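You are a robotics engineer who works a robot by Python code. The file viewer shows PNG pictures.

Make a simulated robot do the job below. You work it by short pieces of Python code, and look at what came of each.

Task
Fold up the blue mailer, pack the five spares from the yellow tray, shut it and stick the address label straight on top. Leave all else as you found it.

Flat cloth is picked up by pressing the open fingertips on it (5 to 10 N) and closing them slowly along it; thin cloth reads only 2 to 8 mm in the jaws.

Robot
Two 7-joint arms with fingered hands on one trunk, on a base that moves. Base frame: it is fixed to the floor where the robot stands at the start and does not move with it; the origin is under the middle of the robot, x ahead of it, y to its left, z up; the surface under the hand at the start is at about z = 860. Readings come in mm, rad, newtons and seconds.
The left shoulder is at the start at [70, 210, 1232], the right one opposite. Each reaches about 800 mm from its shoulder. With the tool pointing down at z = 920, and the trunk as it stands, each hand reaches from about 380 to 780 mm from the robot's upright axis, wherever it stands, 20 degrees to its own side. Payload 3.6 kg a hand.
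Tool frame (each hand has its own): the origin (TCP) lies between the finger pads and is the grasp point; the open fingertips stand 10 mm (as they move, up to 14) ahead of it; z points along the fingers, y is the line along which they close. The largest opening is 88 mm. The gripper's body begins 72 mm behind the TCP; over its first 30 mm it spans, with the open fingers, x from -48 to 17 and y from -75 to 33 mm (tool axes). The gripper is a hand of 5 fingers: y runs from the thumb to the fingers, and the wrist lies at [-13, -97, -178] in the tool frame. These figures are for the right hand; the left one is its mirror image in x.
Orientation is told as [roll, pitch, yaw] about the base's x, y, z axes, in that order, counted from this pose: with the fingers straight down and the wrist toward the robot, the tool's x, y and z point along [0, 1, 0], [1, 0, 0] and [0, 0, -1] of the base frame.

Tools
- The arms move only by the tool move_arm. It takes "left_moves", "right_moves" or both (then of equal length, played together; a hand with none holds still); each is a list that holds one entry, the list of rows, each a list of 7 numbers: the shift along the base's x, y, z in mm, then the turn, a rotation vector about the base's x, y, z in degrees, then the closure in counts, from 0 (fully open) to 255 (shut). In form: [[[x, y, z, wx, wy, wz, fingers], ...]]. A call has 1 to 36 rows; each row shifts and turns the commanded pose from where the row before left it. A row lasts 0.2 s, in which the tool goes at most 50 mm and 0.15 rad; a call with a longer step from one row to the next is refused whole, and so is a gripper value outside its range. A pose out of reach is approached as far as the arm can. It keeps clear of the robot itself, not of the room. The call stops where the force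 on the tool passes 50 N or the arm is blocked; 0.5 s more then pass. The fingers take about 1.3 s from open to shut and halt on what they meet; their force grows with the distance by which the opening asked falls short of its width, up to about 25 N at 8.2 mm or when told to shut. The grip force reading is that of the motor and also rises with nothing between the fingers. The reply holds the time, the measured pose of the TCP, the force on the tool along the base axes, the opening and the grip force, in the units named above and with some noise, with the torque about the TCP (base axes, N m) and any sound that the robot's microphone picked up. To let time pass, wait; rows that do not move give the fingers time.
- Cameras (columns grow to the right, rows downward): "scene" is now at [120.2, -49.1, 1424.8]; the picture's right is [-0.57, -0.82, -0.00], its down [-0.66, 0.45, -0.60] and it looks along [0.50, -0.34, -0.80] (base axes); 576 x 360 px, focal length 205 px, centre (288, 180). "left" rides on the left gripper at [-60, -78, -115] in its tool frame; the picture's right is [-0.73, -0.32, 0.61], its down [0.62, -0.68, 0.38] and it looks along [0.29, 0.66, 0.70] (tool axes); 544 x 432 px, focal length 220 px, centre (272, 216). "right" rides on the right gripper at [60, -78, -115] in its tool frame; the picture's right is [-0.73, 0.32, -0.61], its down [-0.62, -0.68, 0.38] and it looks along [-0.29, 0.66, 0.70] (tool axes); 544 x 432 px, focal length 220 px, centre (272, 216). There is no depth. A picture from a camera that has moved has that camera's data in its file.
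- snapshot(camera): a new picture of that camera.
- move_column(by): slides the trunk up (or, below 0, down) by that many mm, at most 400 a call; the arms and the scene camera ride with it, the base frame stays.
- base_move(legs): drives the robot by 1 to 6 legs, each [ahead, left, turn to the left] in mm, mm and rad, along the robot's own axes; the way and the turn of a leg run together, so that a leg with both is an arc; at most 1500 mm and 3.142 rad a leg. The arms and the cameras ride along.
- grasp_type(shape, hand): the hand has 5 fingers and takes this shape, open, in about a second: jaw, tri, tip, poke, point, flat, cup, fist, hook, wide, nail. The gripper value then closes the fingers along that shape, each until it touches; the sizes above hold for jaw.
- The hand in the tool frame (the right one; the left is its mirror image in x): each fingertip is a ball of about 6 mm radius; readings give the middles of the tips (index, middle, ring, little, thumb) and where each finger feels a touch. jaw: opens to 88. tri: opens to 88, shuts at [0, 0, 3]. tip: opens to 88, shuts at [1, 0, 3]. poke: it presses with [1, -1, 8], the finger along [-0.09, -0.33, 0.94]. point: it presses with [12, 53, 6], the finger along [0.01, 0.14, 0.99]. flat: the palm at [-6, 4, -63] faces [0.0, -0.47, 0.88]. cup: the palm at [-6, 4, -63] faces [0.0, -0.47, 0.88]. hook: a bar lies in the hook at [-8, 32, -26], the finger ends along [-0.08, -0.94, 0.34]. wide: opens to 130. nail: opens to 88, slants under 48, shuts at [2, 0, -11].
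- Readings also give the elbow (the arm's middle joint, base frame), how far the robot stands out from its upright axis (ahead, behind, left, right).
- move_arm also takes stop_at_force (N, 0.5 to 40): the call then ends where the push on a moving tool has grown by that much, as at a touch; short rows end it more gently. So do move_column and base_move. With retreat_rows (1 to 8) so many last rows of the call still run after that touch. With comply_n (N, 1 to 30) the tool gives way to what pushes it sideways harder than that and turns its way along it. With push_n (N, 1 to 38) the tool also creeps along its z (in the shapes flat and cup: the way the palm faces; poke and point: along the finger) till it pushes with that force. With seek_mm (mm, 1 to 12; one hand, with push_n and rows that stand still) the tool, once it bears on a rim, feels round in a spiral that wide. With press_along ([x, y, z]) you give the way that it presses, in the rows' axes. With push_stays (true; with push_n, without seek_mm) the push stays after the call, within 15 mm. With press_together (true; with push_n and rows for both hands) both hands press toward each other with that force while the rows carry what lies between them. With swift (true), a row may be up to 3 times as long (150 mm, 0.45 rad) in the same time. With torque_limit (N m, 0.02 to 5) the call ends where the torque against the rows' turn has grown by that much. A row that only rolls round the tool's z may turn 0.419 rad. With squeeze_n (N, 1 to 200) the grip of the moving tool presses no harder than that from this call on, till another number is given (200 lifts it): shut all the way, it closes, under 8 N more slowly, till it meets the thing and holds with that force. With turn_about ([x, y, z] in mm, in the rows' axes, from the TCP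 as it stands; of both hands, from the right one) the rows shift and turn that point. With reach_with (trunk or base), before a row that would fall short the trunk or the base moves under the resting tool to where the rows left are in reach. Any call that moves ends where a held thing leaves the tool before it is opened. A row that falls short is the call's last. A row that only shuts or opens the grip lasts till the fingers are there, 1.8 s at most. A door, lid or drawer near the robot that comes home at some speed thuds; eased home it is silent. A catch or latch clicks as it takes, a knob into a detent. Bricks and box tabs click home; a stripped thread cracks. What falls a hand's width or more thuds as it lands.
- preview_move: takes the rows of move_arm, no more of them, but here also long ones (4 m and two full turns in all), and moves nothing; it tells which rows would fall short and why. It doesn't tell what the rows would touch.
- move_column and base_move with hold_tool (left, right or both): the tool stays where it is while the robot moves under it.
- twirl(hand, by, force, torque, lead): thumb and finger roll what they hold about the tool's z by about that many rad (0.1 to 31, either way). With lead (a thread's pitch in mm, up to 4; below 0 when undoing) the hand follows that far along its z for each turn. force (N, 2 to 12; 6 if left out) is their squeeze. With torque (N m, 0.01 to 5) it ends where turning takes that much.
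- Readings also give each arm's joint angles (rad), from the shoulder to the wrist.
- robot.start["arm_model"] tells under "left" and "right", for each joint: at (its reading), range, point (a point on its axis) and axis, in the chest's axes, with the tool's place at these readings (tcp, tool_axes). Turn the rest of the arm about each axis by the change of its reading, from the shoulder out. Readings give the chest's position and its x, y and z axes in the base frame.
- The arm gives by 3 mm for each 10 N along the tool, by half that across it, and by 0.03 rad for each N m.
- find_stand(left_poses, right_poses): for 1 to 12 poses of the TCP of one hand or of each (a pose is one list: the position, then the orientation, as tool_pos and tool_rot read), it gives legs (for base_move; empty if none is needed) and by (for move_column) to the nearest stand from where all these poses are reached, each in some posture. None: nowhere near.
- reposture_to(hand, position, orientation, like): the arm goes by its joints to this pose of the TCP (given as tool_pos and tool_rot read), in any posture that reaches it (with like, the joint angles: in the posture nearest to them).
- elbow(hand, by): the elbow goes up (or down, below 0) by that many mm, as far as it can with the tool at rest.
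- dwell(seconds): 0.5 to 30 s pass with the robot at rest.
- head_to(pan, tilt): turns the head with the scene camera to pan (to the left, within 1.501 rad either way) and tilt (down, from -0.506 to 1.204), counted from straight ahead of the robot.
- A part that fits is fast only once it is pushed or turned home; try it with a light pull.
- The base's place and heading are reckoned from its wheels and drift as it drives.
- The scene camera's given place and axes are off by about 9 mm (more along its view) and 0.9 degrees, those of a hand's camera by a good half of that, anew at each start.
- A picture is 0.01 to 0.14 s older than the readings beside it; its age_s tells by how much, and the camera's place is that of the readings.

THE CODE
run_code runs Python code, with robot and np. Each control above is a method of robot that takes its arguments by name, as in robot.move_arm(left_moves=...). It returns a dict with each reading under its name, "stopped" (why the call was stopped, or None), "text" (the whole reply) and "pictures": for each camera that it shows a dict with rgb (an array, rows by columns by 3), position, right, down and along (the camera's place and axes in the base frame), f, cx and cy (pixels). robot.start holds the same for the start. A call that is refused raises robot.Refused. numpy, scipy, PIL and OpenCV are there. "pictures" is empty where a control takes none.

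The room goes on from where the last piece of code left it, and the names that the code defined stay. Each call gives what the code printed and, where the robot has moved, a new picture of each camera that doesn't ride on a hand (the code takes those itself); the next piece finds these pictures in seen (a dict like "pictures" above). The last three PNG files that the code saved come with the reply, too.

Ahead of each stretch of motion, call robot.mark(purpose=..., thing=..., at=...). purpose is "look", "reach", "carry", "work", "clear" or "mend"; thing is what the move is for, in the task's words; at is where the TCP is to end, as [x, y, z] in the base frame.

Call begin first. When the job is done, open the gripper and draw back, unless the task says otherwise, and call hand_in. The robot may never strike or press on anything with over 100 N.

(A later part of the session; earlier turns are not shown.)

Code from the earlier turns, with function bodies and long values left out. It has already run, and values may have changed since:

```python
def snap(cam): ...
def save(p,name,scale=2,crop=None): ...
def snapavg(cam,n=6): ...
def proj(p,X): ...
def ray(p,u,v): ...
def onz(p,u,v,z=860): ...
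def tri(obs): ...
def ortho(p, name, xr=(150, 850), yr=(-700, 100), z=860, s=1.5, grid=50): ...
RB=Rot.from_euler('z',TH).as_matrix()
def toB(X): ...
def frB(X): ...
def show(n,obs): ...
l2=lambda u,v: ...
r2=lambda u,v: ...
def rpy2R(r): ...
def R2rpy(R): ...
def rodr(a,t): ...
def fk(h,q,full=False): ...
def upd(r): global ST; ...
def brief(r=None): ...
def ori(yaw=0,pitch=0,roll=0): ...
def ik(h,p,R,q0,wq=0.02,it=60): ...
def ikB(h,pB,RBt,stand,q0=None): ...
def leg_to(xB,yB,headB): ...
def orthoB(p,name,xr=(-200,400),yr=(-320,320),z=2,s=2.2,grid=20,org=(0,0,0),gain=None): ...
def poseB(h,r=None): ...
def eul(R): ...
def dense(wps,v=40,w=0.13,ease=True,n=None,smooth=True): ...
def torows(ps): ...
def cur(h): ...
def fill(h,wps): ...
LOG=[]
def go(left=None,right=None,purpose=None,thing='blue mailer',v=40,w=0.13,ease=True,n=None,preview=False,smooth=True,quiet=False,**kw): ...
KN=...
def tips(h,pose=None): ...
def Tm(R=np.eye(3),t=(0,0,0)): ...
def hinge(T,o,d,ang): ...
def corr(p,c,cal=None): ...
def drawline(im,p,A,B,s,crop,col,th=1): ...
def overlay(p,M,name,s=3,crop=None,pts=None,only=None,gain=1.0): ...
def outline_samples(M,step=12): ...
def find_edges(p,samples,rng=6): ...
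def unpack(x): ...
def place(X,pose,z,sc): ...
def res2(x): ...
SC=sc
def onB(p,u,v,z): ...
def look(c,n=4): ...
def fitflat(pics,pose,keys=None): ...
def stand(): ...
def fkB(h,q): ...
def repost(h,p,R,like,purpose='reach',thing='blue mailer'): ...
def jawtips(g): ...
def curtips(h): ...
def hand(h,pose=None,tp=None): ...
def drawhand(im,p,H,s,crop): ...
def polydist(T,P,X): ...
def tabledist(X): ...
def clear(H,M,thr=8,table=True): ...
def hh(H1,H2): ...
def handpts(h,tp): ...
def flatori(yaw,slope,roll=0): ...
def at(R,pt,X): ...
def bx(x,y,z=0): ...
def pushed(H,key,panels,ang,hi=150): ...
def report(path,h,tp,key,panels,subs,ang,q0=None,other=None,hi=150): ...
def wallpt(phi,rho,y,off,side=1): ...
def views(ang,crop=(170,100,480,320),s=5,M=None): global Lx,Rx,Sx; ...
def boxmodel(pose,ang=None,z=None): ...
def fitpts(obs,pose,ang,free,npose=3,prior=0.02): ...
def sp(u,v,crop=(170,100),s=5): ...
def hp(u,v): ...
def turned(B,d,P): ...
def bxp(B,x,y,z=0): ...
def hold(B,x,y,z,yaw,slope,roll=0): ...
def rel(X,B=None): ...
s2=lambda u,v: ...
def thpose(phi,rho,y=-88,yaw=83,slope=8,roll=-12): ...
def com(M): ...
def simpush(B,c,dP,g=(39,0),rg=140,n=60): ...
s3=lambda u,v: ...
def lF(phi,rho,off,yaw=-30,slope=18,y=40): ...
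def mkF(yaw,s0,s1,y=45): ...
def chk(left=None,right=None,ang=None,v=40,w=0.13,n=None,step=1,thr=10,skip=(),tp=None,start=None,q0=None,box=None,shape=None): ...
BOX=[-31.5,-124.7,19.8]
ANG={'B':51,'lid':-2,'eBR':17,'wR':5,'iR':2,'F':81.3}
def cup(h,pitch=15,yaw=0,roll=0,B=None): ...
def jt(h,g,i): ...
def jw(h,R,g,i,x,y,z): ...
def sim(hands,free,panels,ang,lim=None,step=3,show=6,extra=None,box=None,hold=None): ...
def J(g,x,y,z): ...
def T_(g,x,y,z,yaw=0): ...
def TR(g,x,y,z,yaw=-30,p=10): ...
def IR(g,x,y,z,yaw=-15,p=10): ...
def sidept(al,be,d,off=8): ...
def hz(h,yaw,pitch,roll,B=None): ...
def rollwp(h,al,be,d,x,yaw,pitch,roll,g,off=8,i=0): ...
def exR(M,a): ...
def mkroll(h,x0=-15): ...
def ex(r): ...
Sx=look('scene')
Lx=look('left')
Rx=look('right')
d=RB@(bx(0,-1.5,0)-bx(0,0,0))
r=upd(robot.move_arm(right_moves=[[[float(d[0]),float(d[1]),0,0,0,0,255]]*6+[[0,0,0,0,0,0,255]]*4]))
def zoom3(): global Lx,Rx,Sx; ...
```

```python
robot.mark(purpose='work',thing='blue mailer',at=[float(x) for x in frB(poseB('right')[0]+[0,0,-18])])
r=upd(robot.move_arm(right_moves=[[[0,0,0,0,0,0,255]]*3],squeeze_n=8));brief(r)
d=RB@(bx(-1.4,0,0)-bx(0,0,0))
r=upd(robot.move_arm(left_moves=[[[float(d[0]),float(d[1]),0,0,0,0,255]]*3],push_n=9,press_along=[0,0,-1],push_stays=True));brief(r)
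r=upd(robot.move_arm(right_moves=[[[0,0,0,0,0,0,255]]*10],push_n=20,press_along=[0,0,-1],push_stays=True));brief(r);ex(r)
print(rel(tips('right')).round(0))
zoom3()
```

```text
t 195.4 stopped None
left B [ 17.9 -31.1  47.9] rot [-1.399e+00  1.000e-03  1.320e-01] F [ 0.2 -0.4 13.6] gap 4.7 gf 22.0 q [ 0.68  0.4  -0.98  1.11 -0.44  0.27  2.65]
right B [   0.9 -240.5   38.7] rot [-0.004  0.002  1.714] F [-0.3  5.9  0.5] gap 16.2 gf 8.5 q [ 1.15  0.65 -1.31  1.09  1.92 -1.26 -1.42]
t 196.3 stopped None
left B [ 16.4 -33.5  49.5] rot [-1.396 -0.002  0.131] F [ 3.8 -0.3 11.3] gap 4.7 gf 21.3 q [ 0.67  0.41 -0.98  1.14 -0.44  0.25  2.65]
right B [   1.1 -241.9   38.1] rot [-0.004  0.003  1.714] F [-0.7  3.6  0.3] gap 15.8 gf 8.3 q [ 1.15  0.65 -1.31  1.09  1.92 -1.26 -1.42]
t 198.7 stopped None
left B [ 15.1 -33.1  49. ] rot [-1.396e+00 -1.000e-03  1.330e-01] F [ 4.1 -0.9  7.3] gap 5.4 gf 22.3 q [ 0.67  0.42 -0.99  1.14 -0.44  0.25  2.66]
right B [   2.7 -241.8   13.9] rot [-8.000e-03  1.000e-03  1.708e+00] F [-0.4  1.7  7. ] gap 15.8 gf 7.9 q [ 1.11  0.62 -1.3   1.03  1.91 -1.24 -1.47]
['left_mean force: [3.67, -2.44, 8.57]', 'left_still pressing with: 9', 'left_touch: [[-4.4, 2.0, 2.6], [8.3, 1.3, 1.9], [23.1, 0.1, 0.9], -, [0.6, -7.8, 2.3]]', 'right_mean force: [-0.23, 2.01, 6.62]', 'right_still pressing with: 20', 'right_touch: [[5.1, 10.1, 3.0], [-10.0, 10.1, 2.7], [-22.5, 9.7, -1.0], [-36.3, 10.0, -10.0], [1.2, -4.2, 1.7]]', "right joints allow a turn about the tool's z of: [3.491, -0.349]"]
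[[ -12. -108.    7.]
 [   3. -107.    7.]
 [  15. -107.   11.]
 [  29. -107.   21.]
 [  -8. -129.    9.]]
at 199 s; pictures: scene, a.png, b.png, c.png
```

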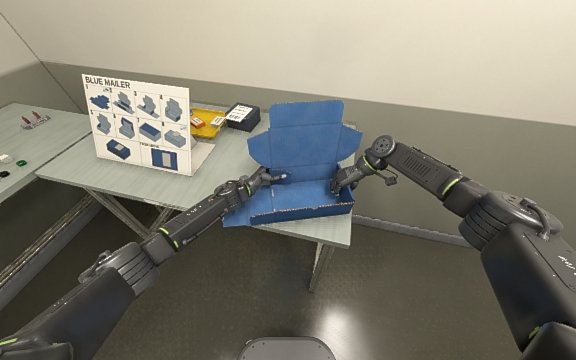

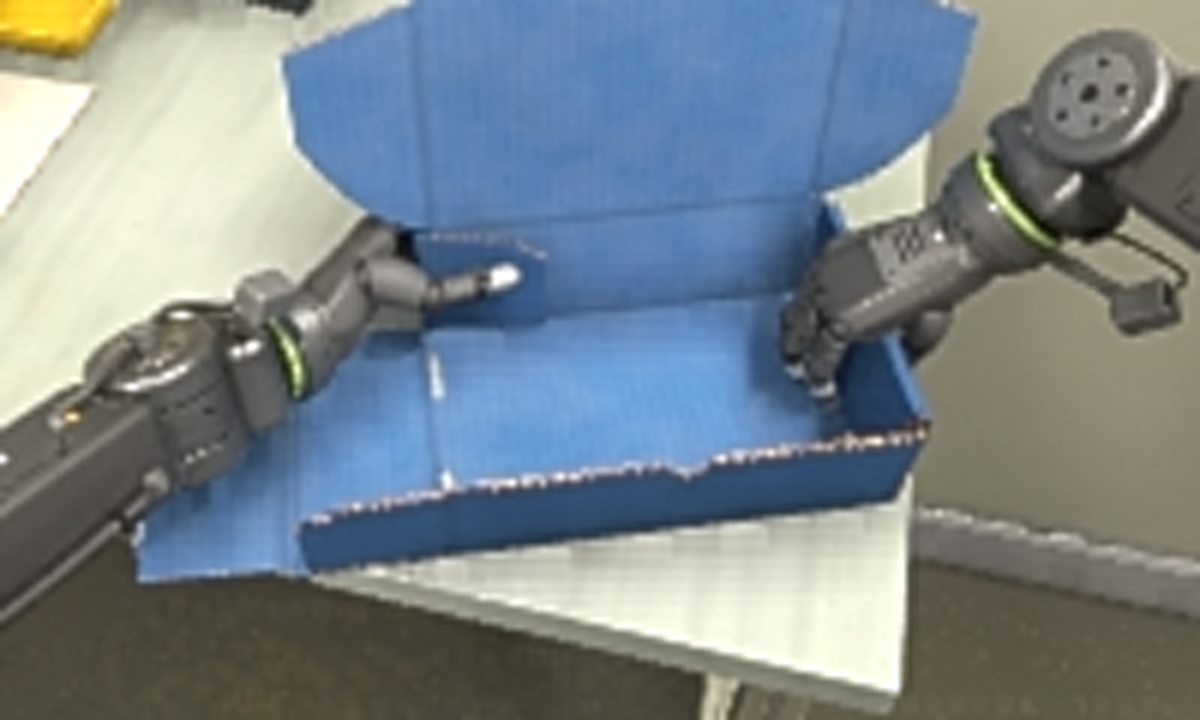

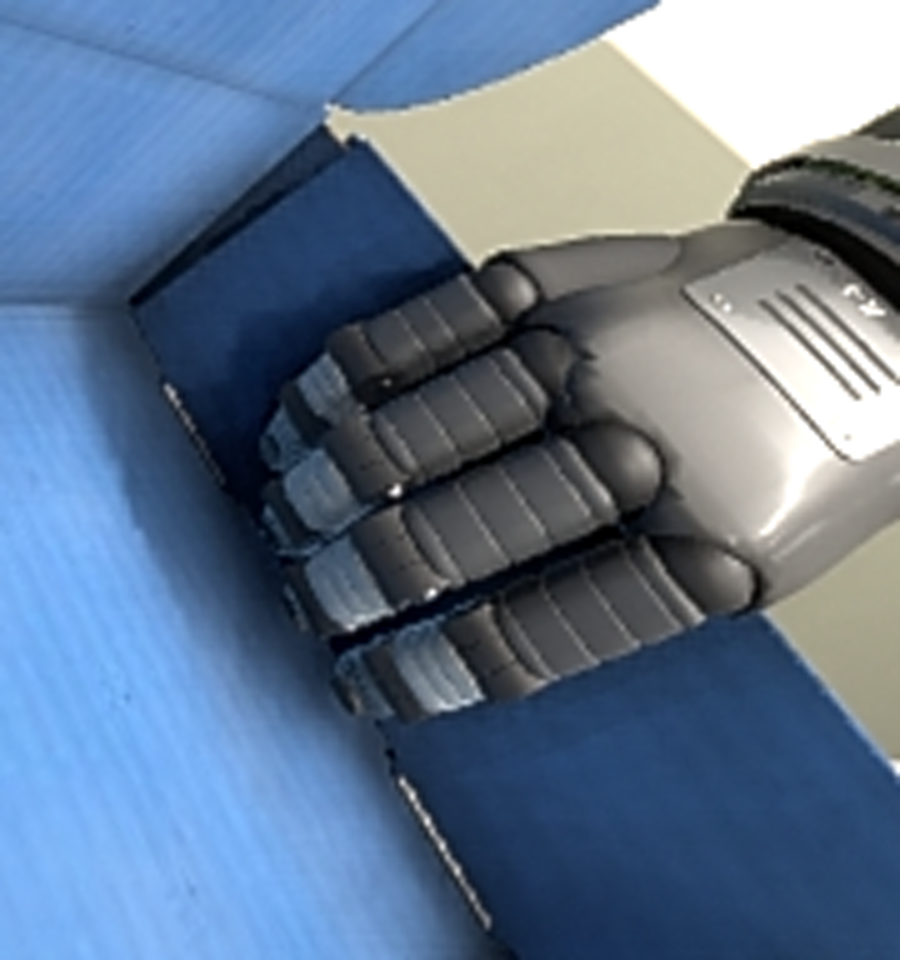

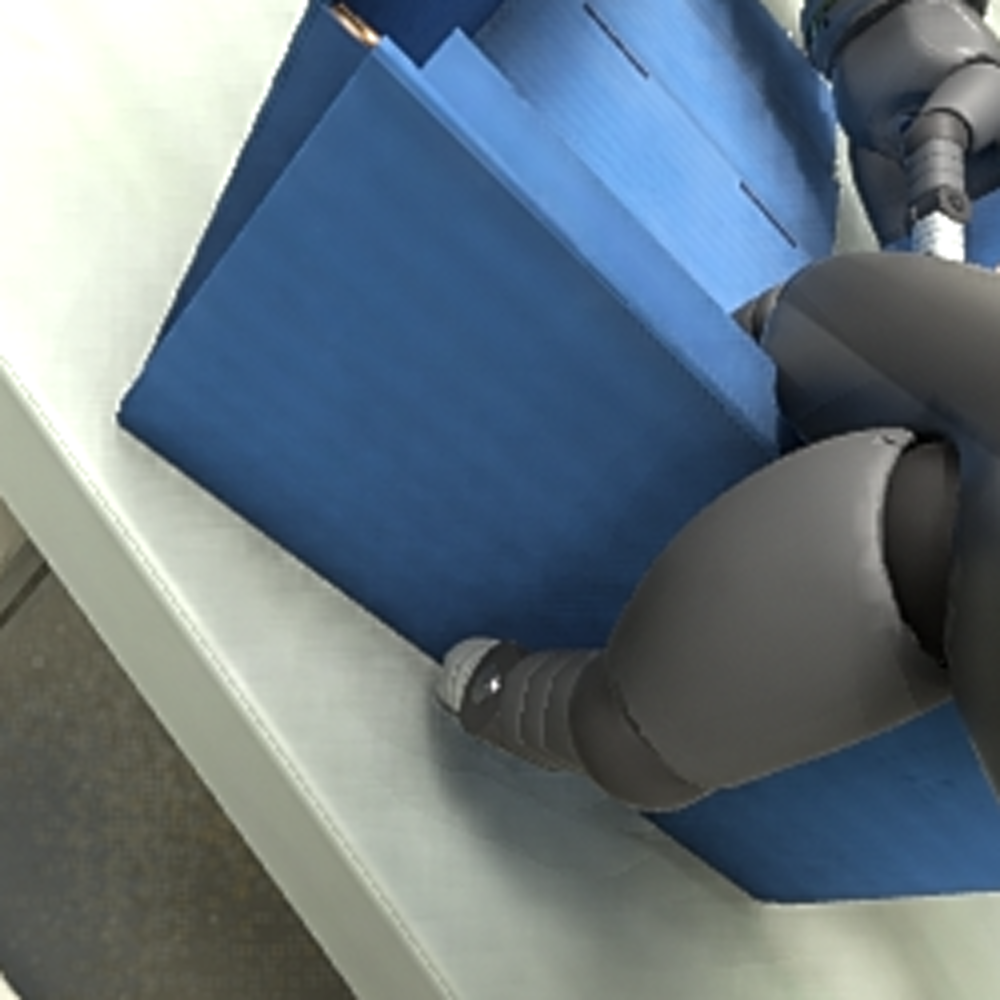

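```python
r=upd(robot.move_arm(right_moves=[[[0,0,0,0,0,0,255]]*9],squeeze_n=200,push_n=16,press_along=[0,0,-1],push_stays=True));brief(r);ex(r)
print(rel(tips('right')).round(0))
zoom3()
```

```text
t 200.6 stopped None
left B [ 15.  -33.2  48.9] rot [-1.395e+00 -1.000e-03  1.330e-01] F [ 3.6 -0.1  8.2] gap 5.4 gf 22.2 q [ 0.67  0.41 -0.99  1.13 -0.44  0.26  2.65]
right B [   2.8 -243.8   12.3] rot [-0.012  0.004  1.712] F [ 1.1 -4.3 15.8] gap 11.4 gf 25.0 q [ 1.11  0.61 -1.3   1.02  1.9  -1.24 -1.48]
['left_mean force: [3.53, -1.2, 8.38]', 'left_still pressing with: 9', 'left_touch: [[-3.8, 3.4, 2.8], [7.8, 0.5, 1.7], [23.0, -0.2, 1.3], -, [-0.3, -8.1, 1.6]]', 'right_mean force: [0.19, -2.69, 13.71]', 'right_still pressing with: 16', 'right_touch: [[5.6, 6.8, 1.3], [-8.9, 8.0, 1.6], [-22.8, 6.8, -2.1], [-35.8, 7.8, -10.7], [0.9, -2.3, 0.7]]', "right joints allow a turn about the tool's z of: [3.491, -0.349]"]
[[ -13. -114.    6.]
 [   1. -111.    6.]
 [  14. -111.   10.]
 [  28. -112.   20.]
 [  -9. -129.    9.]]
at 201 s; pictures: scene, a.png, b.png, c.png
```

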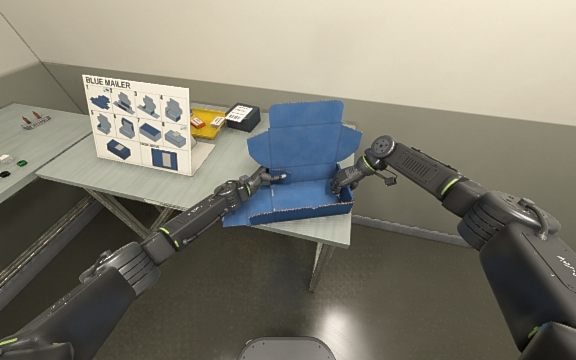

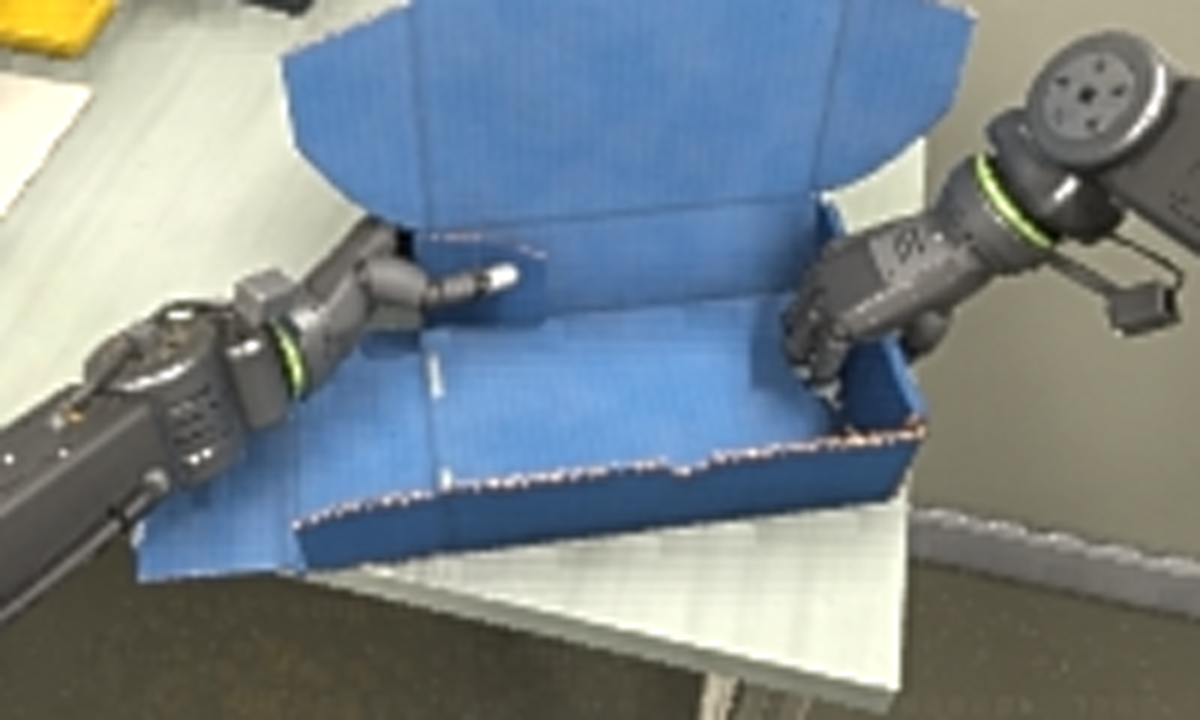

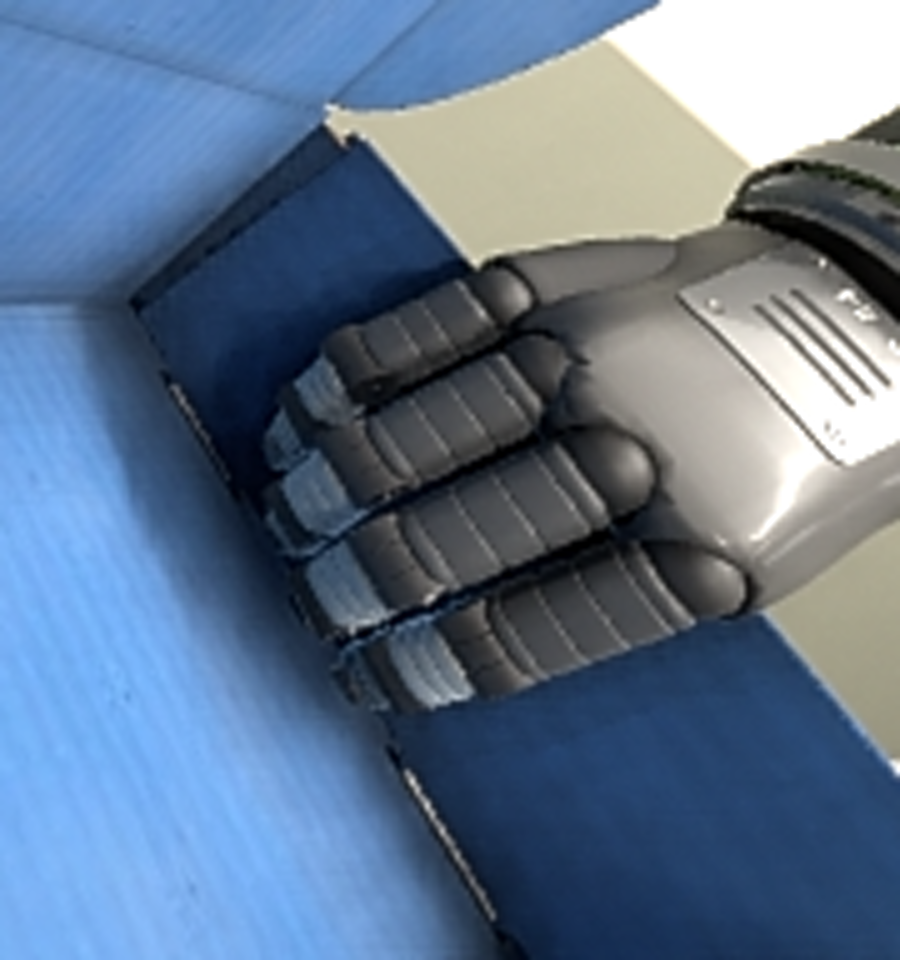

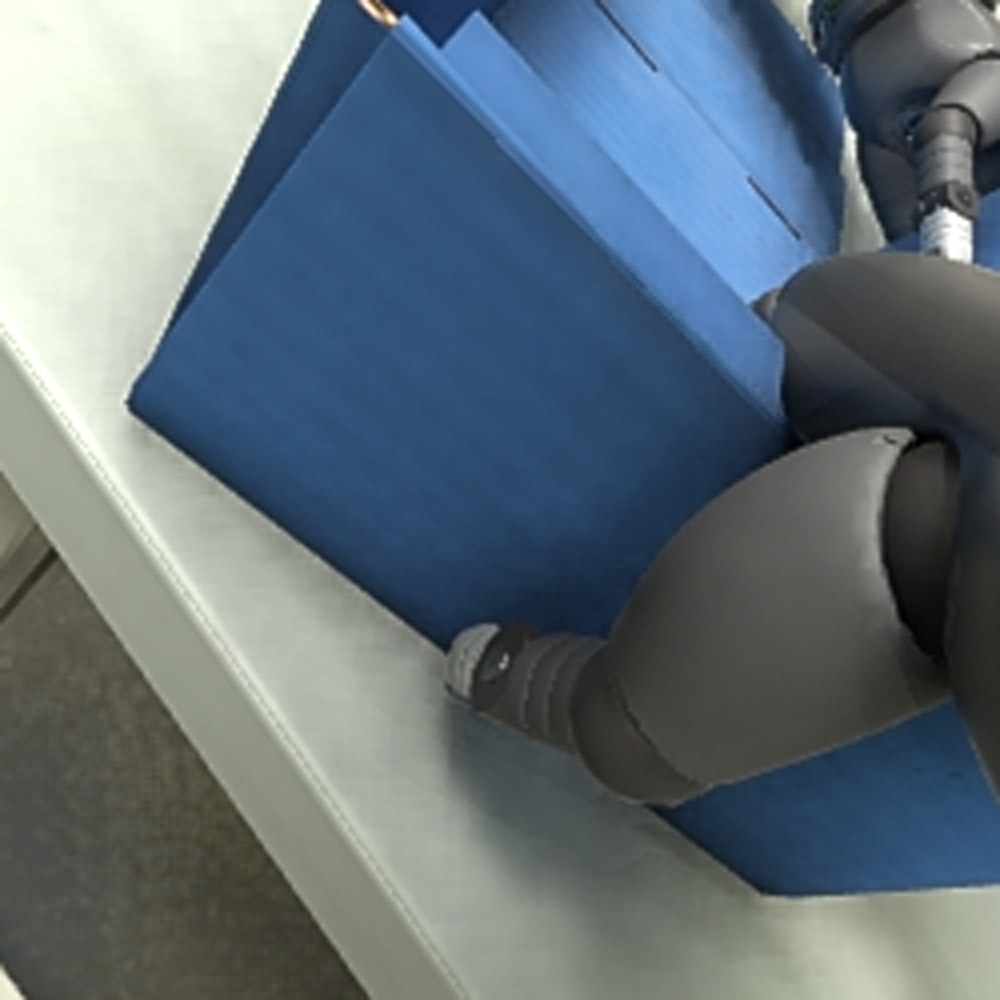

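```python
print(KN);print(r['text']);print([k for k in r.keys()])
print([ (x.get('time_s'),[l for l in x['text'].split('\n') if 'sound' in l or 'click' in l or 'heard' in l]) for x in LOG if any(w in x['text'] for w in('sound','click','heard'))])
Lx=look('left',10);Rx=look('right',10);Sx=look('scene',10)
overlay(Lx,None,'a.png',14,(335,295,395,355),gain=2.5);overlay(Lx,None,'b.png',14,(380,372,440,432),gain=2.5);overlay(Rx,None,'c.png',8,(190,50,310,170),gain=1.5)
```

```text
['time_s', 'left_tool', 'right_tool', 'left_contact', 'right_contact', 'left_wrist', 'right_wrist', 'left_finger', 'right_finger', 'left_grasp', 'right_grasp', 'left_shape', 'right_shape', 'left_joint', 'right_joint', 'left_elbow', 'right_elbow', 'trunk travel', 'robot x', 'stands out', 'chest ', 'head pan']
time_s: 200.6
left_tool_pos: [365.6, -410.6, 908.9]
left_tool_rot: [-1.395, -0.001, 0.133]
left_contact_force: [3.5, -0.9, 8.2]
left_mean force: [3.53, -1.2, 8.38]
left_still pressing with: 9
left_wrist_torque: [-0.03, -0.03, 0.06]
left_finger_gap: 5.4
left_grasp_force: 22.2
left_shape: jaw
left_fingertips: [[-4.3, 6.2, 2.9], [8.8, 4.5, 2.5], [23.1, 4.0, 0.7], [34.8, 3.5, -11.1], [-0.4, -11.0, 2.2]]
left_touch: [[-3.8, 3.4, 2.8], [7.8, 0.5, 1.7], [23.0, -0.2, 1.3], -, [-0.3, -8.1, 1.6]]
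left_joint angles: [0.674, 0.41, -0.986, 1.131, -0.443, 0.257, 2.653]
left_elbow: [-2.8, -121.6, 1014.8]
right_tool_pos: [308.8, -613.8, 872.3]
right_tool_rot: [-0.012, 0.004, 1.712]
right_contact_force: [0.2, -4.4, 15.8]
right_mean force: [0.19, -2.69, 13.71]
right_still pressing with: 16
right_wrist_torque: [-0.12, -0.11, 0.17]
right_finger_gap: 11.4
right_grasp_force: 25.0
right_shape: jaw
right_fingertips: [[4.8, 9.9, 2.4], [-9.5, 12.4, 2.5], [-22.7, 12.4, -1.2], [-36.2, 11.2, -11.4], [0.9, -5.4, -0.1]]
right_touch: [[5.6, 6.8, 1.3], [-8.9, 8.0, 1.6], [-22.8, 6.8, -2.1], [-35.8, 7.8, -10.7], [0.9, -2.3, 0.7]]
right_joint angles: [1.107, 0.611, -1.3, 1.018, 1.902, -1.239, -1.484]
right_elbow: [61.9, -795.7, 1119.3]
right joints allow a turn about the tool's z of: [3.491, -0.349]
trunk travel left (down, up): [-768.0, 172.0]
robot x, y, heading: [-261.8, -438.6, 0.026]
stands out: [664.0, 267.0, 388.0, 433.0]
chest position: [-259.4, -438.3, 1231.5]
chest axes: [[0.9997, 0.0245, -0.0006], [-0.0245, 0.9997, 0.0006], [0.0006, -0.0006, 1.0]]
head pan, tilt: [-0.002, 0.848]
['stopped', 'text', 'time_s', 'left_tool_pos', 'left_tool_rot', 'left_contact_force', 'left_mean force', 'left_still pressing with', 'left_wrist_torque', 'left_finger_gap', 'left_grasp_force', 'left_shape', 'left_fingertips', 'left_touch', 'left_joint angles', 'left_elbow', 'right_tool_pos', 'right_tool_rot', 'right_contact_force', 'right_mean force', 'right_still pressing with', 'right_wrist_torque', 'right_finger_gap', 'right_grasp_force', 'right_shape', 'right_fingertips', 'right_touch', 'right_joint angles', 'right_elbow', "right joints allow a turn about the tool's z of", 'trunk travel left (down, up)', 'robot x, y, heading', 'stands out', 'chest position', 'chest axes', 'head pan, tilt', 'pictures']
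[]
at 201 s; pictures: a.png, b.png, c.png
```

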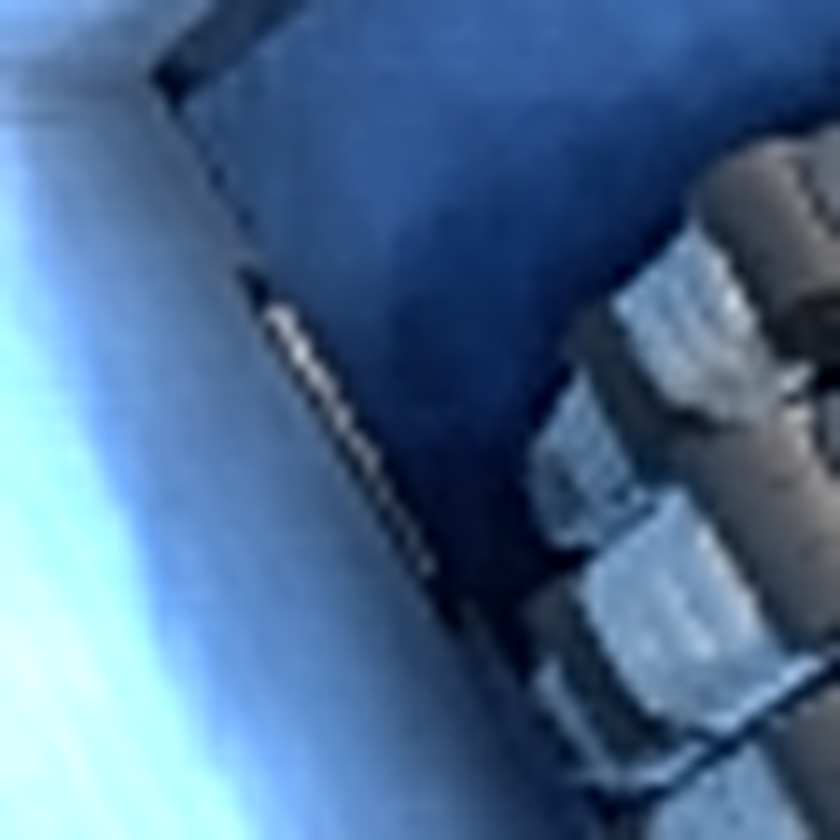

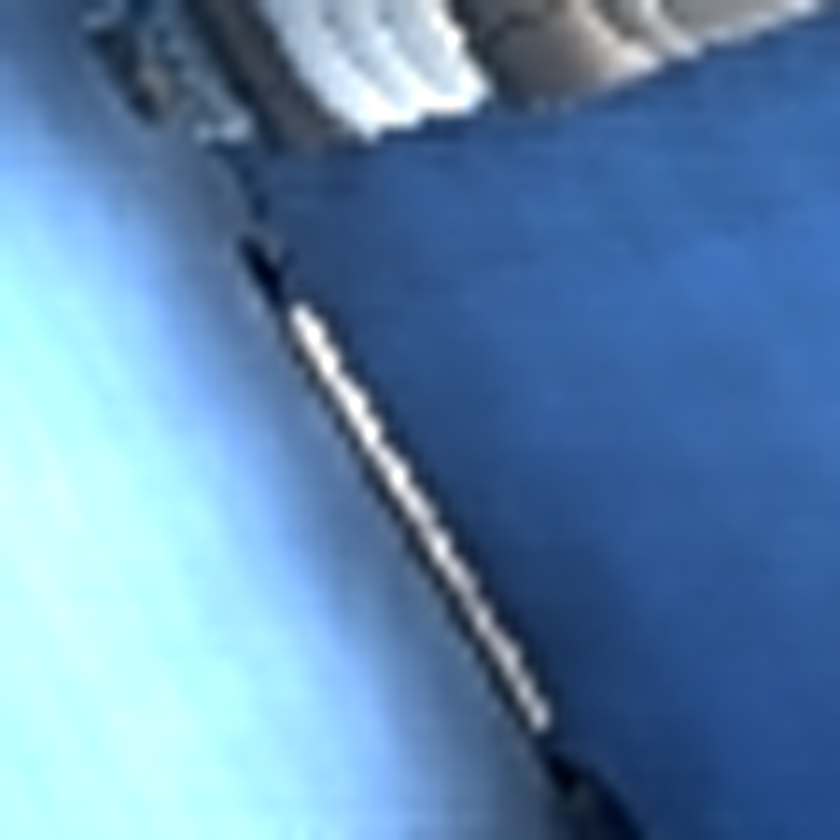

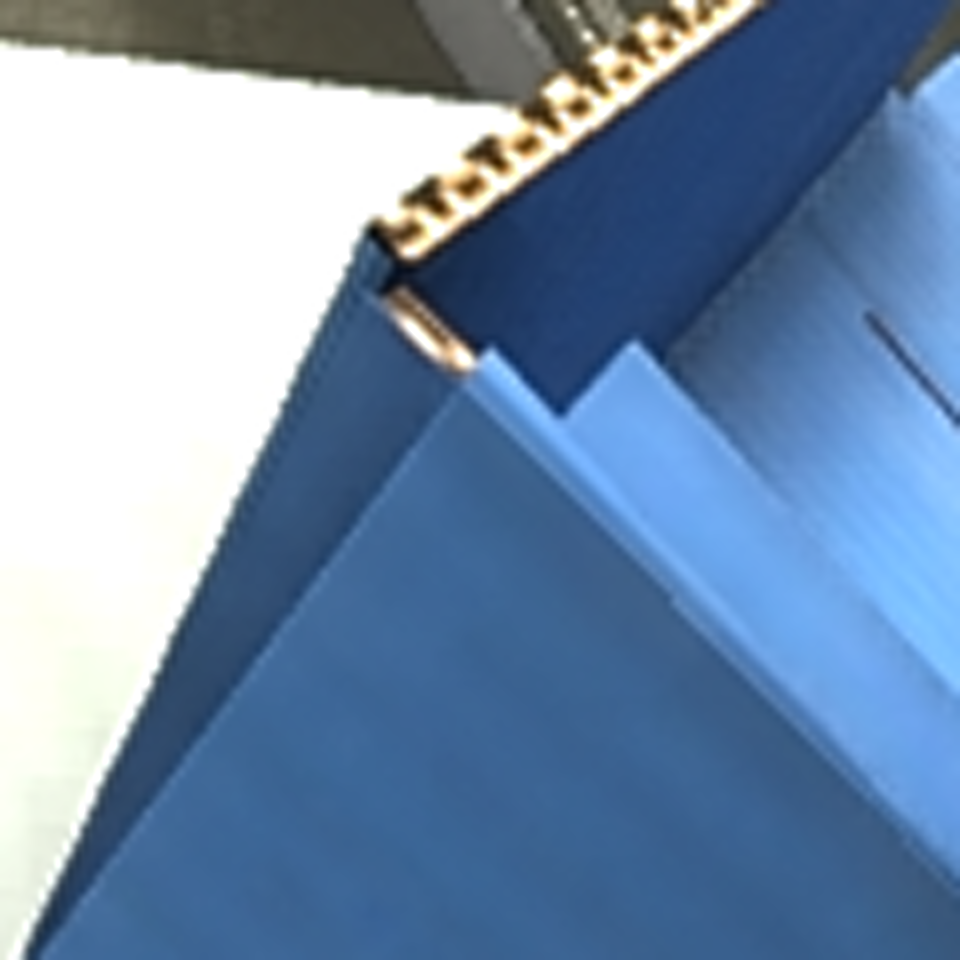

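```python
ANG.update(R=90,sR=80,iR=100,eFR=90,eBR=90)
M=boxmodel(BOX,ANG)
overlay(Sx,M,'a.png',7,(210,90,380,240));overlay(Lx,M,'b.png',2);overlay(Rx,M,'c.png',2)
```

```text
at 201 s; pictures: a.png, b.png, c.png
```

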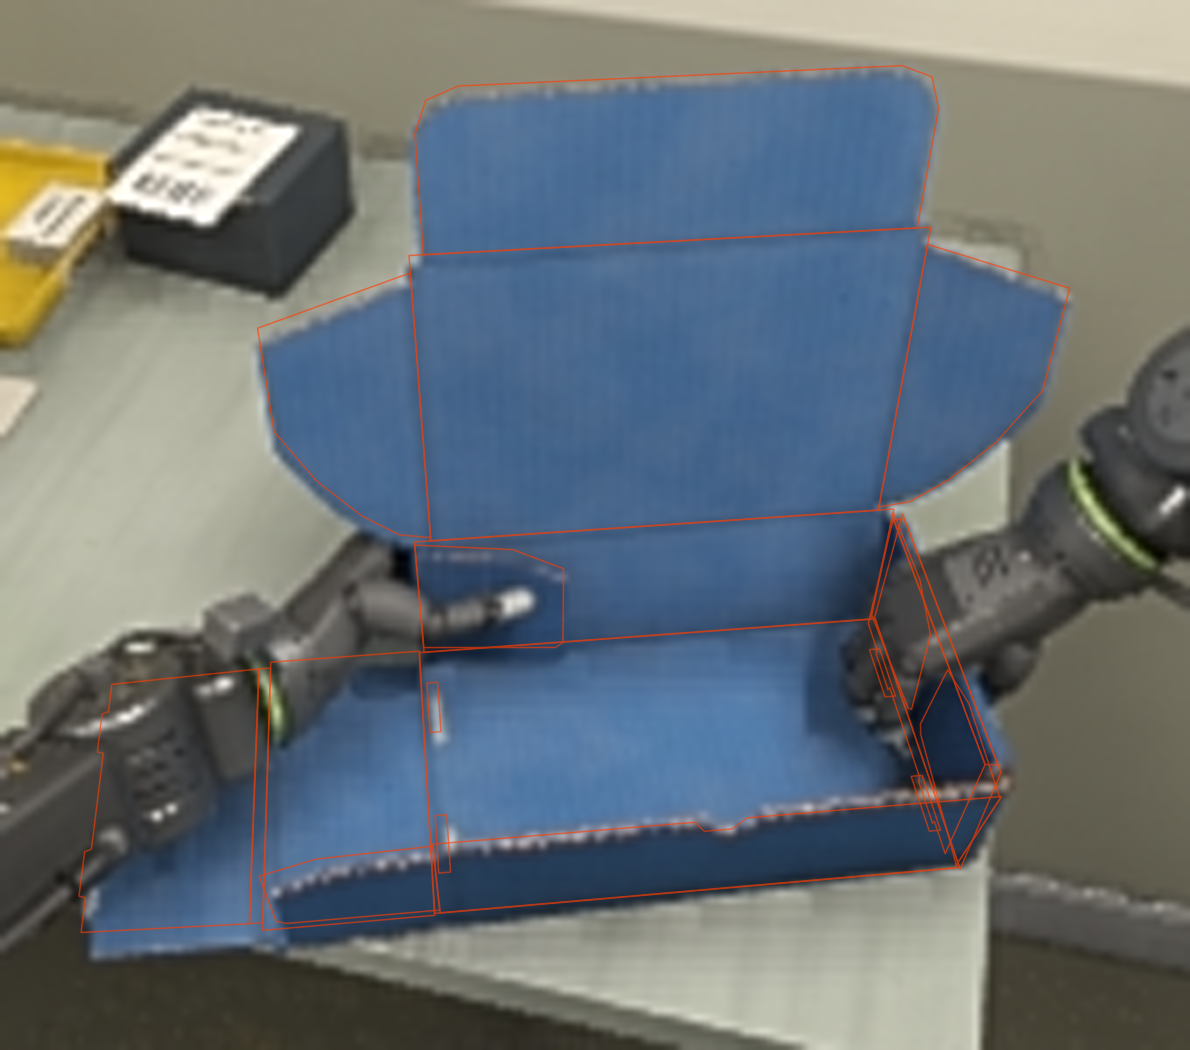

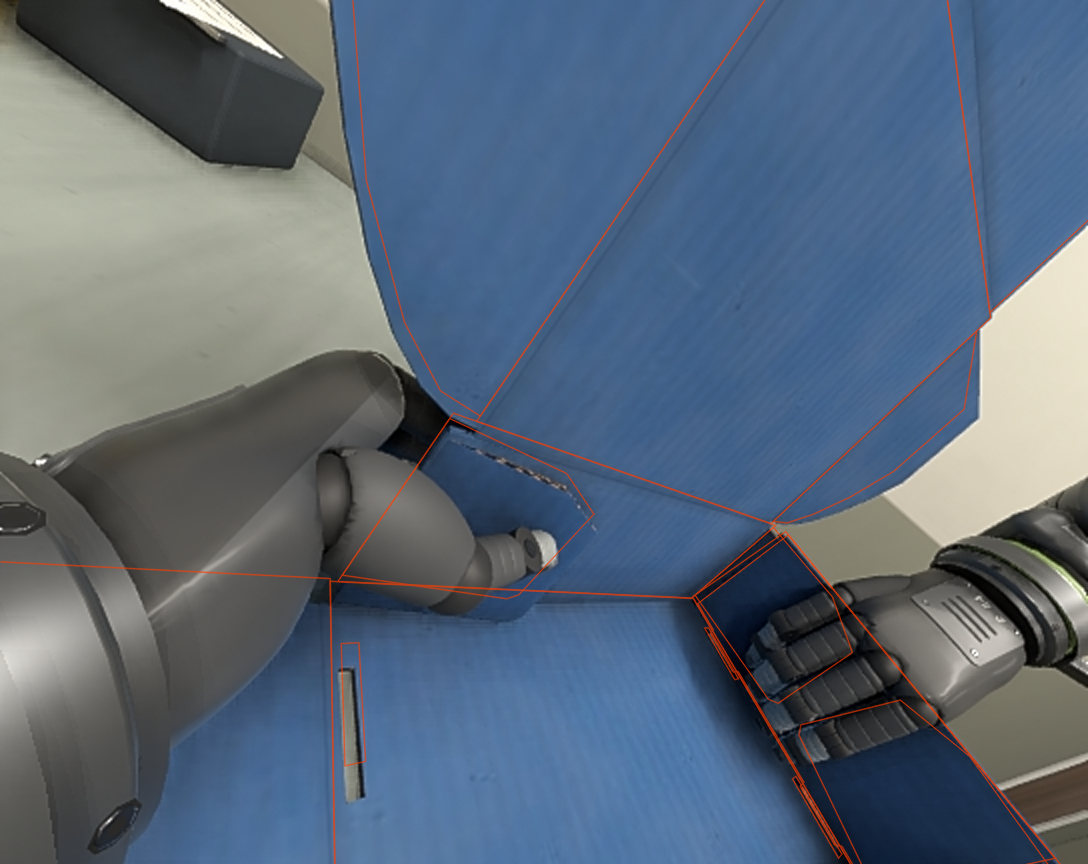

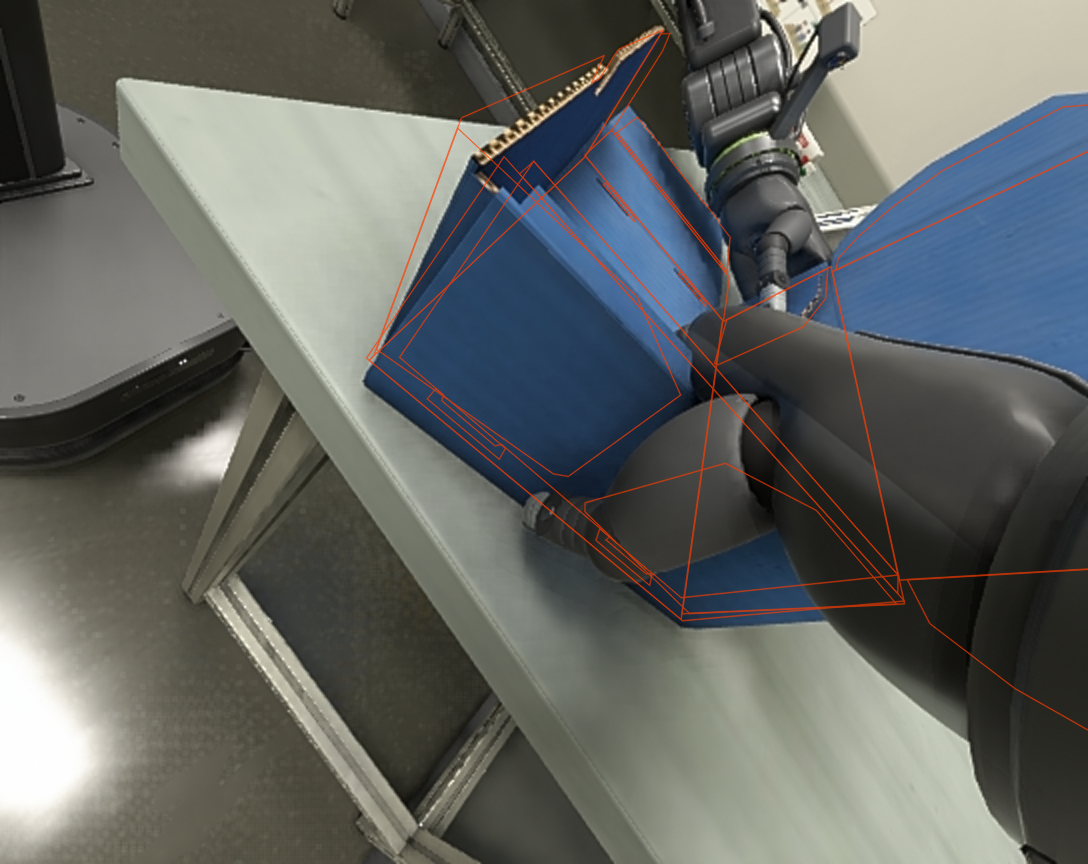

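```python
def s7(u,v): return sp(u,v,(210,90),7)
obs=[(Sx,'iL',1,s7(91,958)),(Sx,'base',2,s7(963,866)),(Sx,'lid',1,s7(412,267)),(Sx,'lid',2,s7(927,231)),(Sx,'F',(66,0),s7(722,829)),(Sx,'base',(41,116.8),s7(438,717)),(Sx,'F',(76,120),s7(1005,783)),(Sx,'B',2,s7(891,507)),
(Rx,'base',2,hp(367,380)),(Rx,'R',1,hp(502,192)),(Rx,'F',(76,120),hp(480,164)),(Rx,'base',1,hp(686,627)),(Rx,'F',(76,11),hp(602,70)),
(Lx,'base',(57,116.8),hp(346,670)),(Lx,'base',(25,116.8),hp(355,799)),(Lx,'base',1,hp(693,601)),(Lx,'B',2,hp(771,529))]
M=boxmodel(BOX,ANG)
for p,k,i,uv in obs:
    X=M[k][1][i] if np.isscalar(i) else M[k][0][:3,:3]@(np.array([i[0],i[1],0])*SC)+M[k][0][:3,3]
    print(k,i,np.round(proj(p,frB(X))-uv),end='; ')
obs=[o for o in obs if o[1]!='R']
po,an=fitpts(obs,BOX,ANG,['F','B','lid'],npose=3)
```

```text
iL 1 [-1. -4.]; base 2 [-0.  0.]; lid 1 [-0. -2.]; lid 2 [ 1. -1.]; F (66, 0) [-1.  0.]; base (41, 116.8) [-1. -1.]; F (76, 120) [-0.  2.]; B 2 [0. 0.]; base 2 [  1. -10.]; R 1 [201. 205.]; F (76, 120) [ -9. -23.]; base 1 [-2. -4.]; F (76, 11) [ 1. -7.]; base (57, 116.8) [  2. -13.]; base (25, 116.8) [  0. -18.]; base 1 [ 0. -1.]; B 2 [ 2. -2.]; pose [ -32.9 -127.7   22.5    0.     0.     0. ] {'B': 87.5, 'lid': -4.3, 'eBR': 90.0, 'wR': 5.0, 'iR': 100.0, 'F': 85.0, 'eBL': 174.0, 'eFR': 90.0, 'R': 90.0, 'sR': 80.0} res [0.7 1.3 1.2 0.4 1.6 0.5 1.  0.3 0.3 2.1 3.3 3.9 2.2 3.5 4.  2.9]
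at 201 s; pictures: none, as the robot has not moved
```

```python
BOX=[-32.9,-127.7,22.4];ANG.update(B=87,F=84.5,lid=-4)
robot.mark(purpose='work',thing='blue mailer',at=[float(x) for x in frB(poseB('left')[0]+bx(-4,0,0)-bx(0,0,0))])
r=upd(robot.move_arm(right_moves=[[[0,0,0,0,0,0,255]]*3],squeeze_n=6,push_n=18,press_along=[0,0,-1],push_stays=True));brief(r);ex(r)
d=RB@(bx(-1.2,0,0)-bx(0,0,0))
r=upd(robot.move_arm(left_moves=[[[0,0,0,0,0,0,255]]*2+[[float(d[0]),float(d[1]),0,0,0,0,255]]*4],push_n=16,press_along=[0,0,-1],push_stays=True));brief(r);ex(r)
r=upd(robot.move_arm(right_moves=[[[0,0,0,0,0,0,255]]*7],squeeze_n=200,push_n=24,press_along=[0,0,-1],push_stays=True));brief(r);ex(r)
print(rel(tips('right')).round(0),rel(tips('left')).round(0))
zoom3()
```

```text
t 201.8 stopped None
left B [ 14.1 -35.   48.7] rot [-1.396 -0.002  0.131] F [ 3.4 -1.   8.6] gap 4.5 gf 22.2 q [ 0.67  0.41 -0.98  1.13 -0.44  0.26  2.65]
right B [   2.2 -242.4   11.3] rot [-1.400e-02  1.000e-03  1.706e+00] F [ 0.5 -0.9 16.4] gap 13.9 gf 6.4 q [ 1.1   0.61 -1.3   1.02  1.91 -1.24 -1.48]
['left_mean force: [3.57, -1.89, 9.06]', 'left_still pressing with: 9', 'left_touch: [[-4.9, 2.8, 2.6], [11.0, 0.9, 1.8], [23.1, 1.0, 1.4], -, [-0.3, -8.3, 1.3]]', 'right_mean force: [0.31, -1.63, 16.25]', 'right_still pressing with: 18', 'right_touch: [[7.4, 9.4, 6.2], [-6.5, 10.7, 9.6], [-23.8, 7.9, -0.8], -, [0.6, -4.0, 1.0]]', "right joints allow a turn about the tool's z of: [3.491, -0.349]"]
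t 203.5 stopped None
left B [ 11.1 -34.3  46.3] rot [-1.398 -0.005  0.134] F [ 6.4  0.8 11.4] gap 5.0 gf 22.1 q [ 0.66  0.41 -0.98  1.15 -0.44  0.25  2.64]
right B [   2.5 -242.3   11.3] rot [-1.30e-02  1.00e-03  1.71e+00] F [-3.  -0.  17.6] gap 13.0 gf 6.1 q [ 1.1   0.61 -1.3   1.01  1.91 -1.24 -1.49]
['left_still pressing with: 16', 'left_touch: [[-5.2, 3.7, 2.8], [8.0, 1.8, 2.3], [23.1, 0.8, 0.9], -, [-2.3, -6.2, 2.3]]', 'right_still pressing with: 18', 'right_touch: [[6.9, 9.1, 5.3], [-6.3, 11.0, 9.2], -, -, [1.4, -3.8, 1.9]]', "left joints allow a turn about the tool's z of: [0.698, -0.698]"]
t 205.1 stopped None
left B [ 10.5 -34.9  46.1] rot [-1.397 -0.008  0.133] F [ 7.7  2.  14.8] gap 5.1 gf 21.8 q [ 0.65  0.4  -0.97  1.13 -0.44  0.26  2.63]
right B [   2.6 -241.9   11.9] rot [-0.015  0.003  1.713] F [-2.6 -2.8 23.7] gap 9.9 gf 24.4 q [ 1.1   0.6  -1.3   1.    1.9  -1.24 -1.5 ]
['left_mean force: [7.53, 0.89, 14.3]', 'left_still pressing with: 16', 'left_touch: [[-5.6, 3.3, 3.0], [8.1, 2.3, 2.9], [23.2, 0.9, 1.2], -, [-2.4, -6.2, 2.5]]', 'right_mean force: [-3.02, -1.36, 21.94]', 'right_still pressing with: 24', 'right_touch: [[4.9, 6.0, 4.3], [-9.1, 6.1, 2.6], [-23.0, 6.2, -1.9], -, [0.4, -3.6, 0.8]]', "right joints allow a turn about the tool's z of: [3.491, -0.349]"]
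[[ -15. -111.    7.]
 [  -2. -109.    6.]
 [  12. -110.    9.]
 [  26. -108.   20.]
 [ -11. -127.    7.]] [[82. 66. 47.]
 [81. 68. 33.]
 [80. 72. 19.]
 [81. 87. 11.]
 [65. 69. 45.]]
at 205 s; pictures: scene, a.png, b.png, c.png
```

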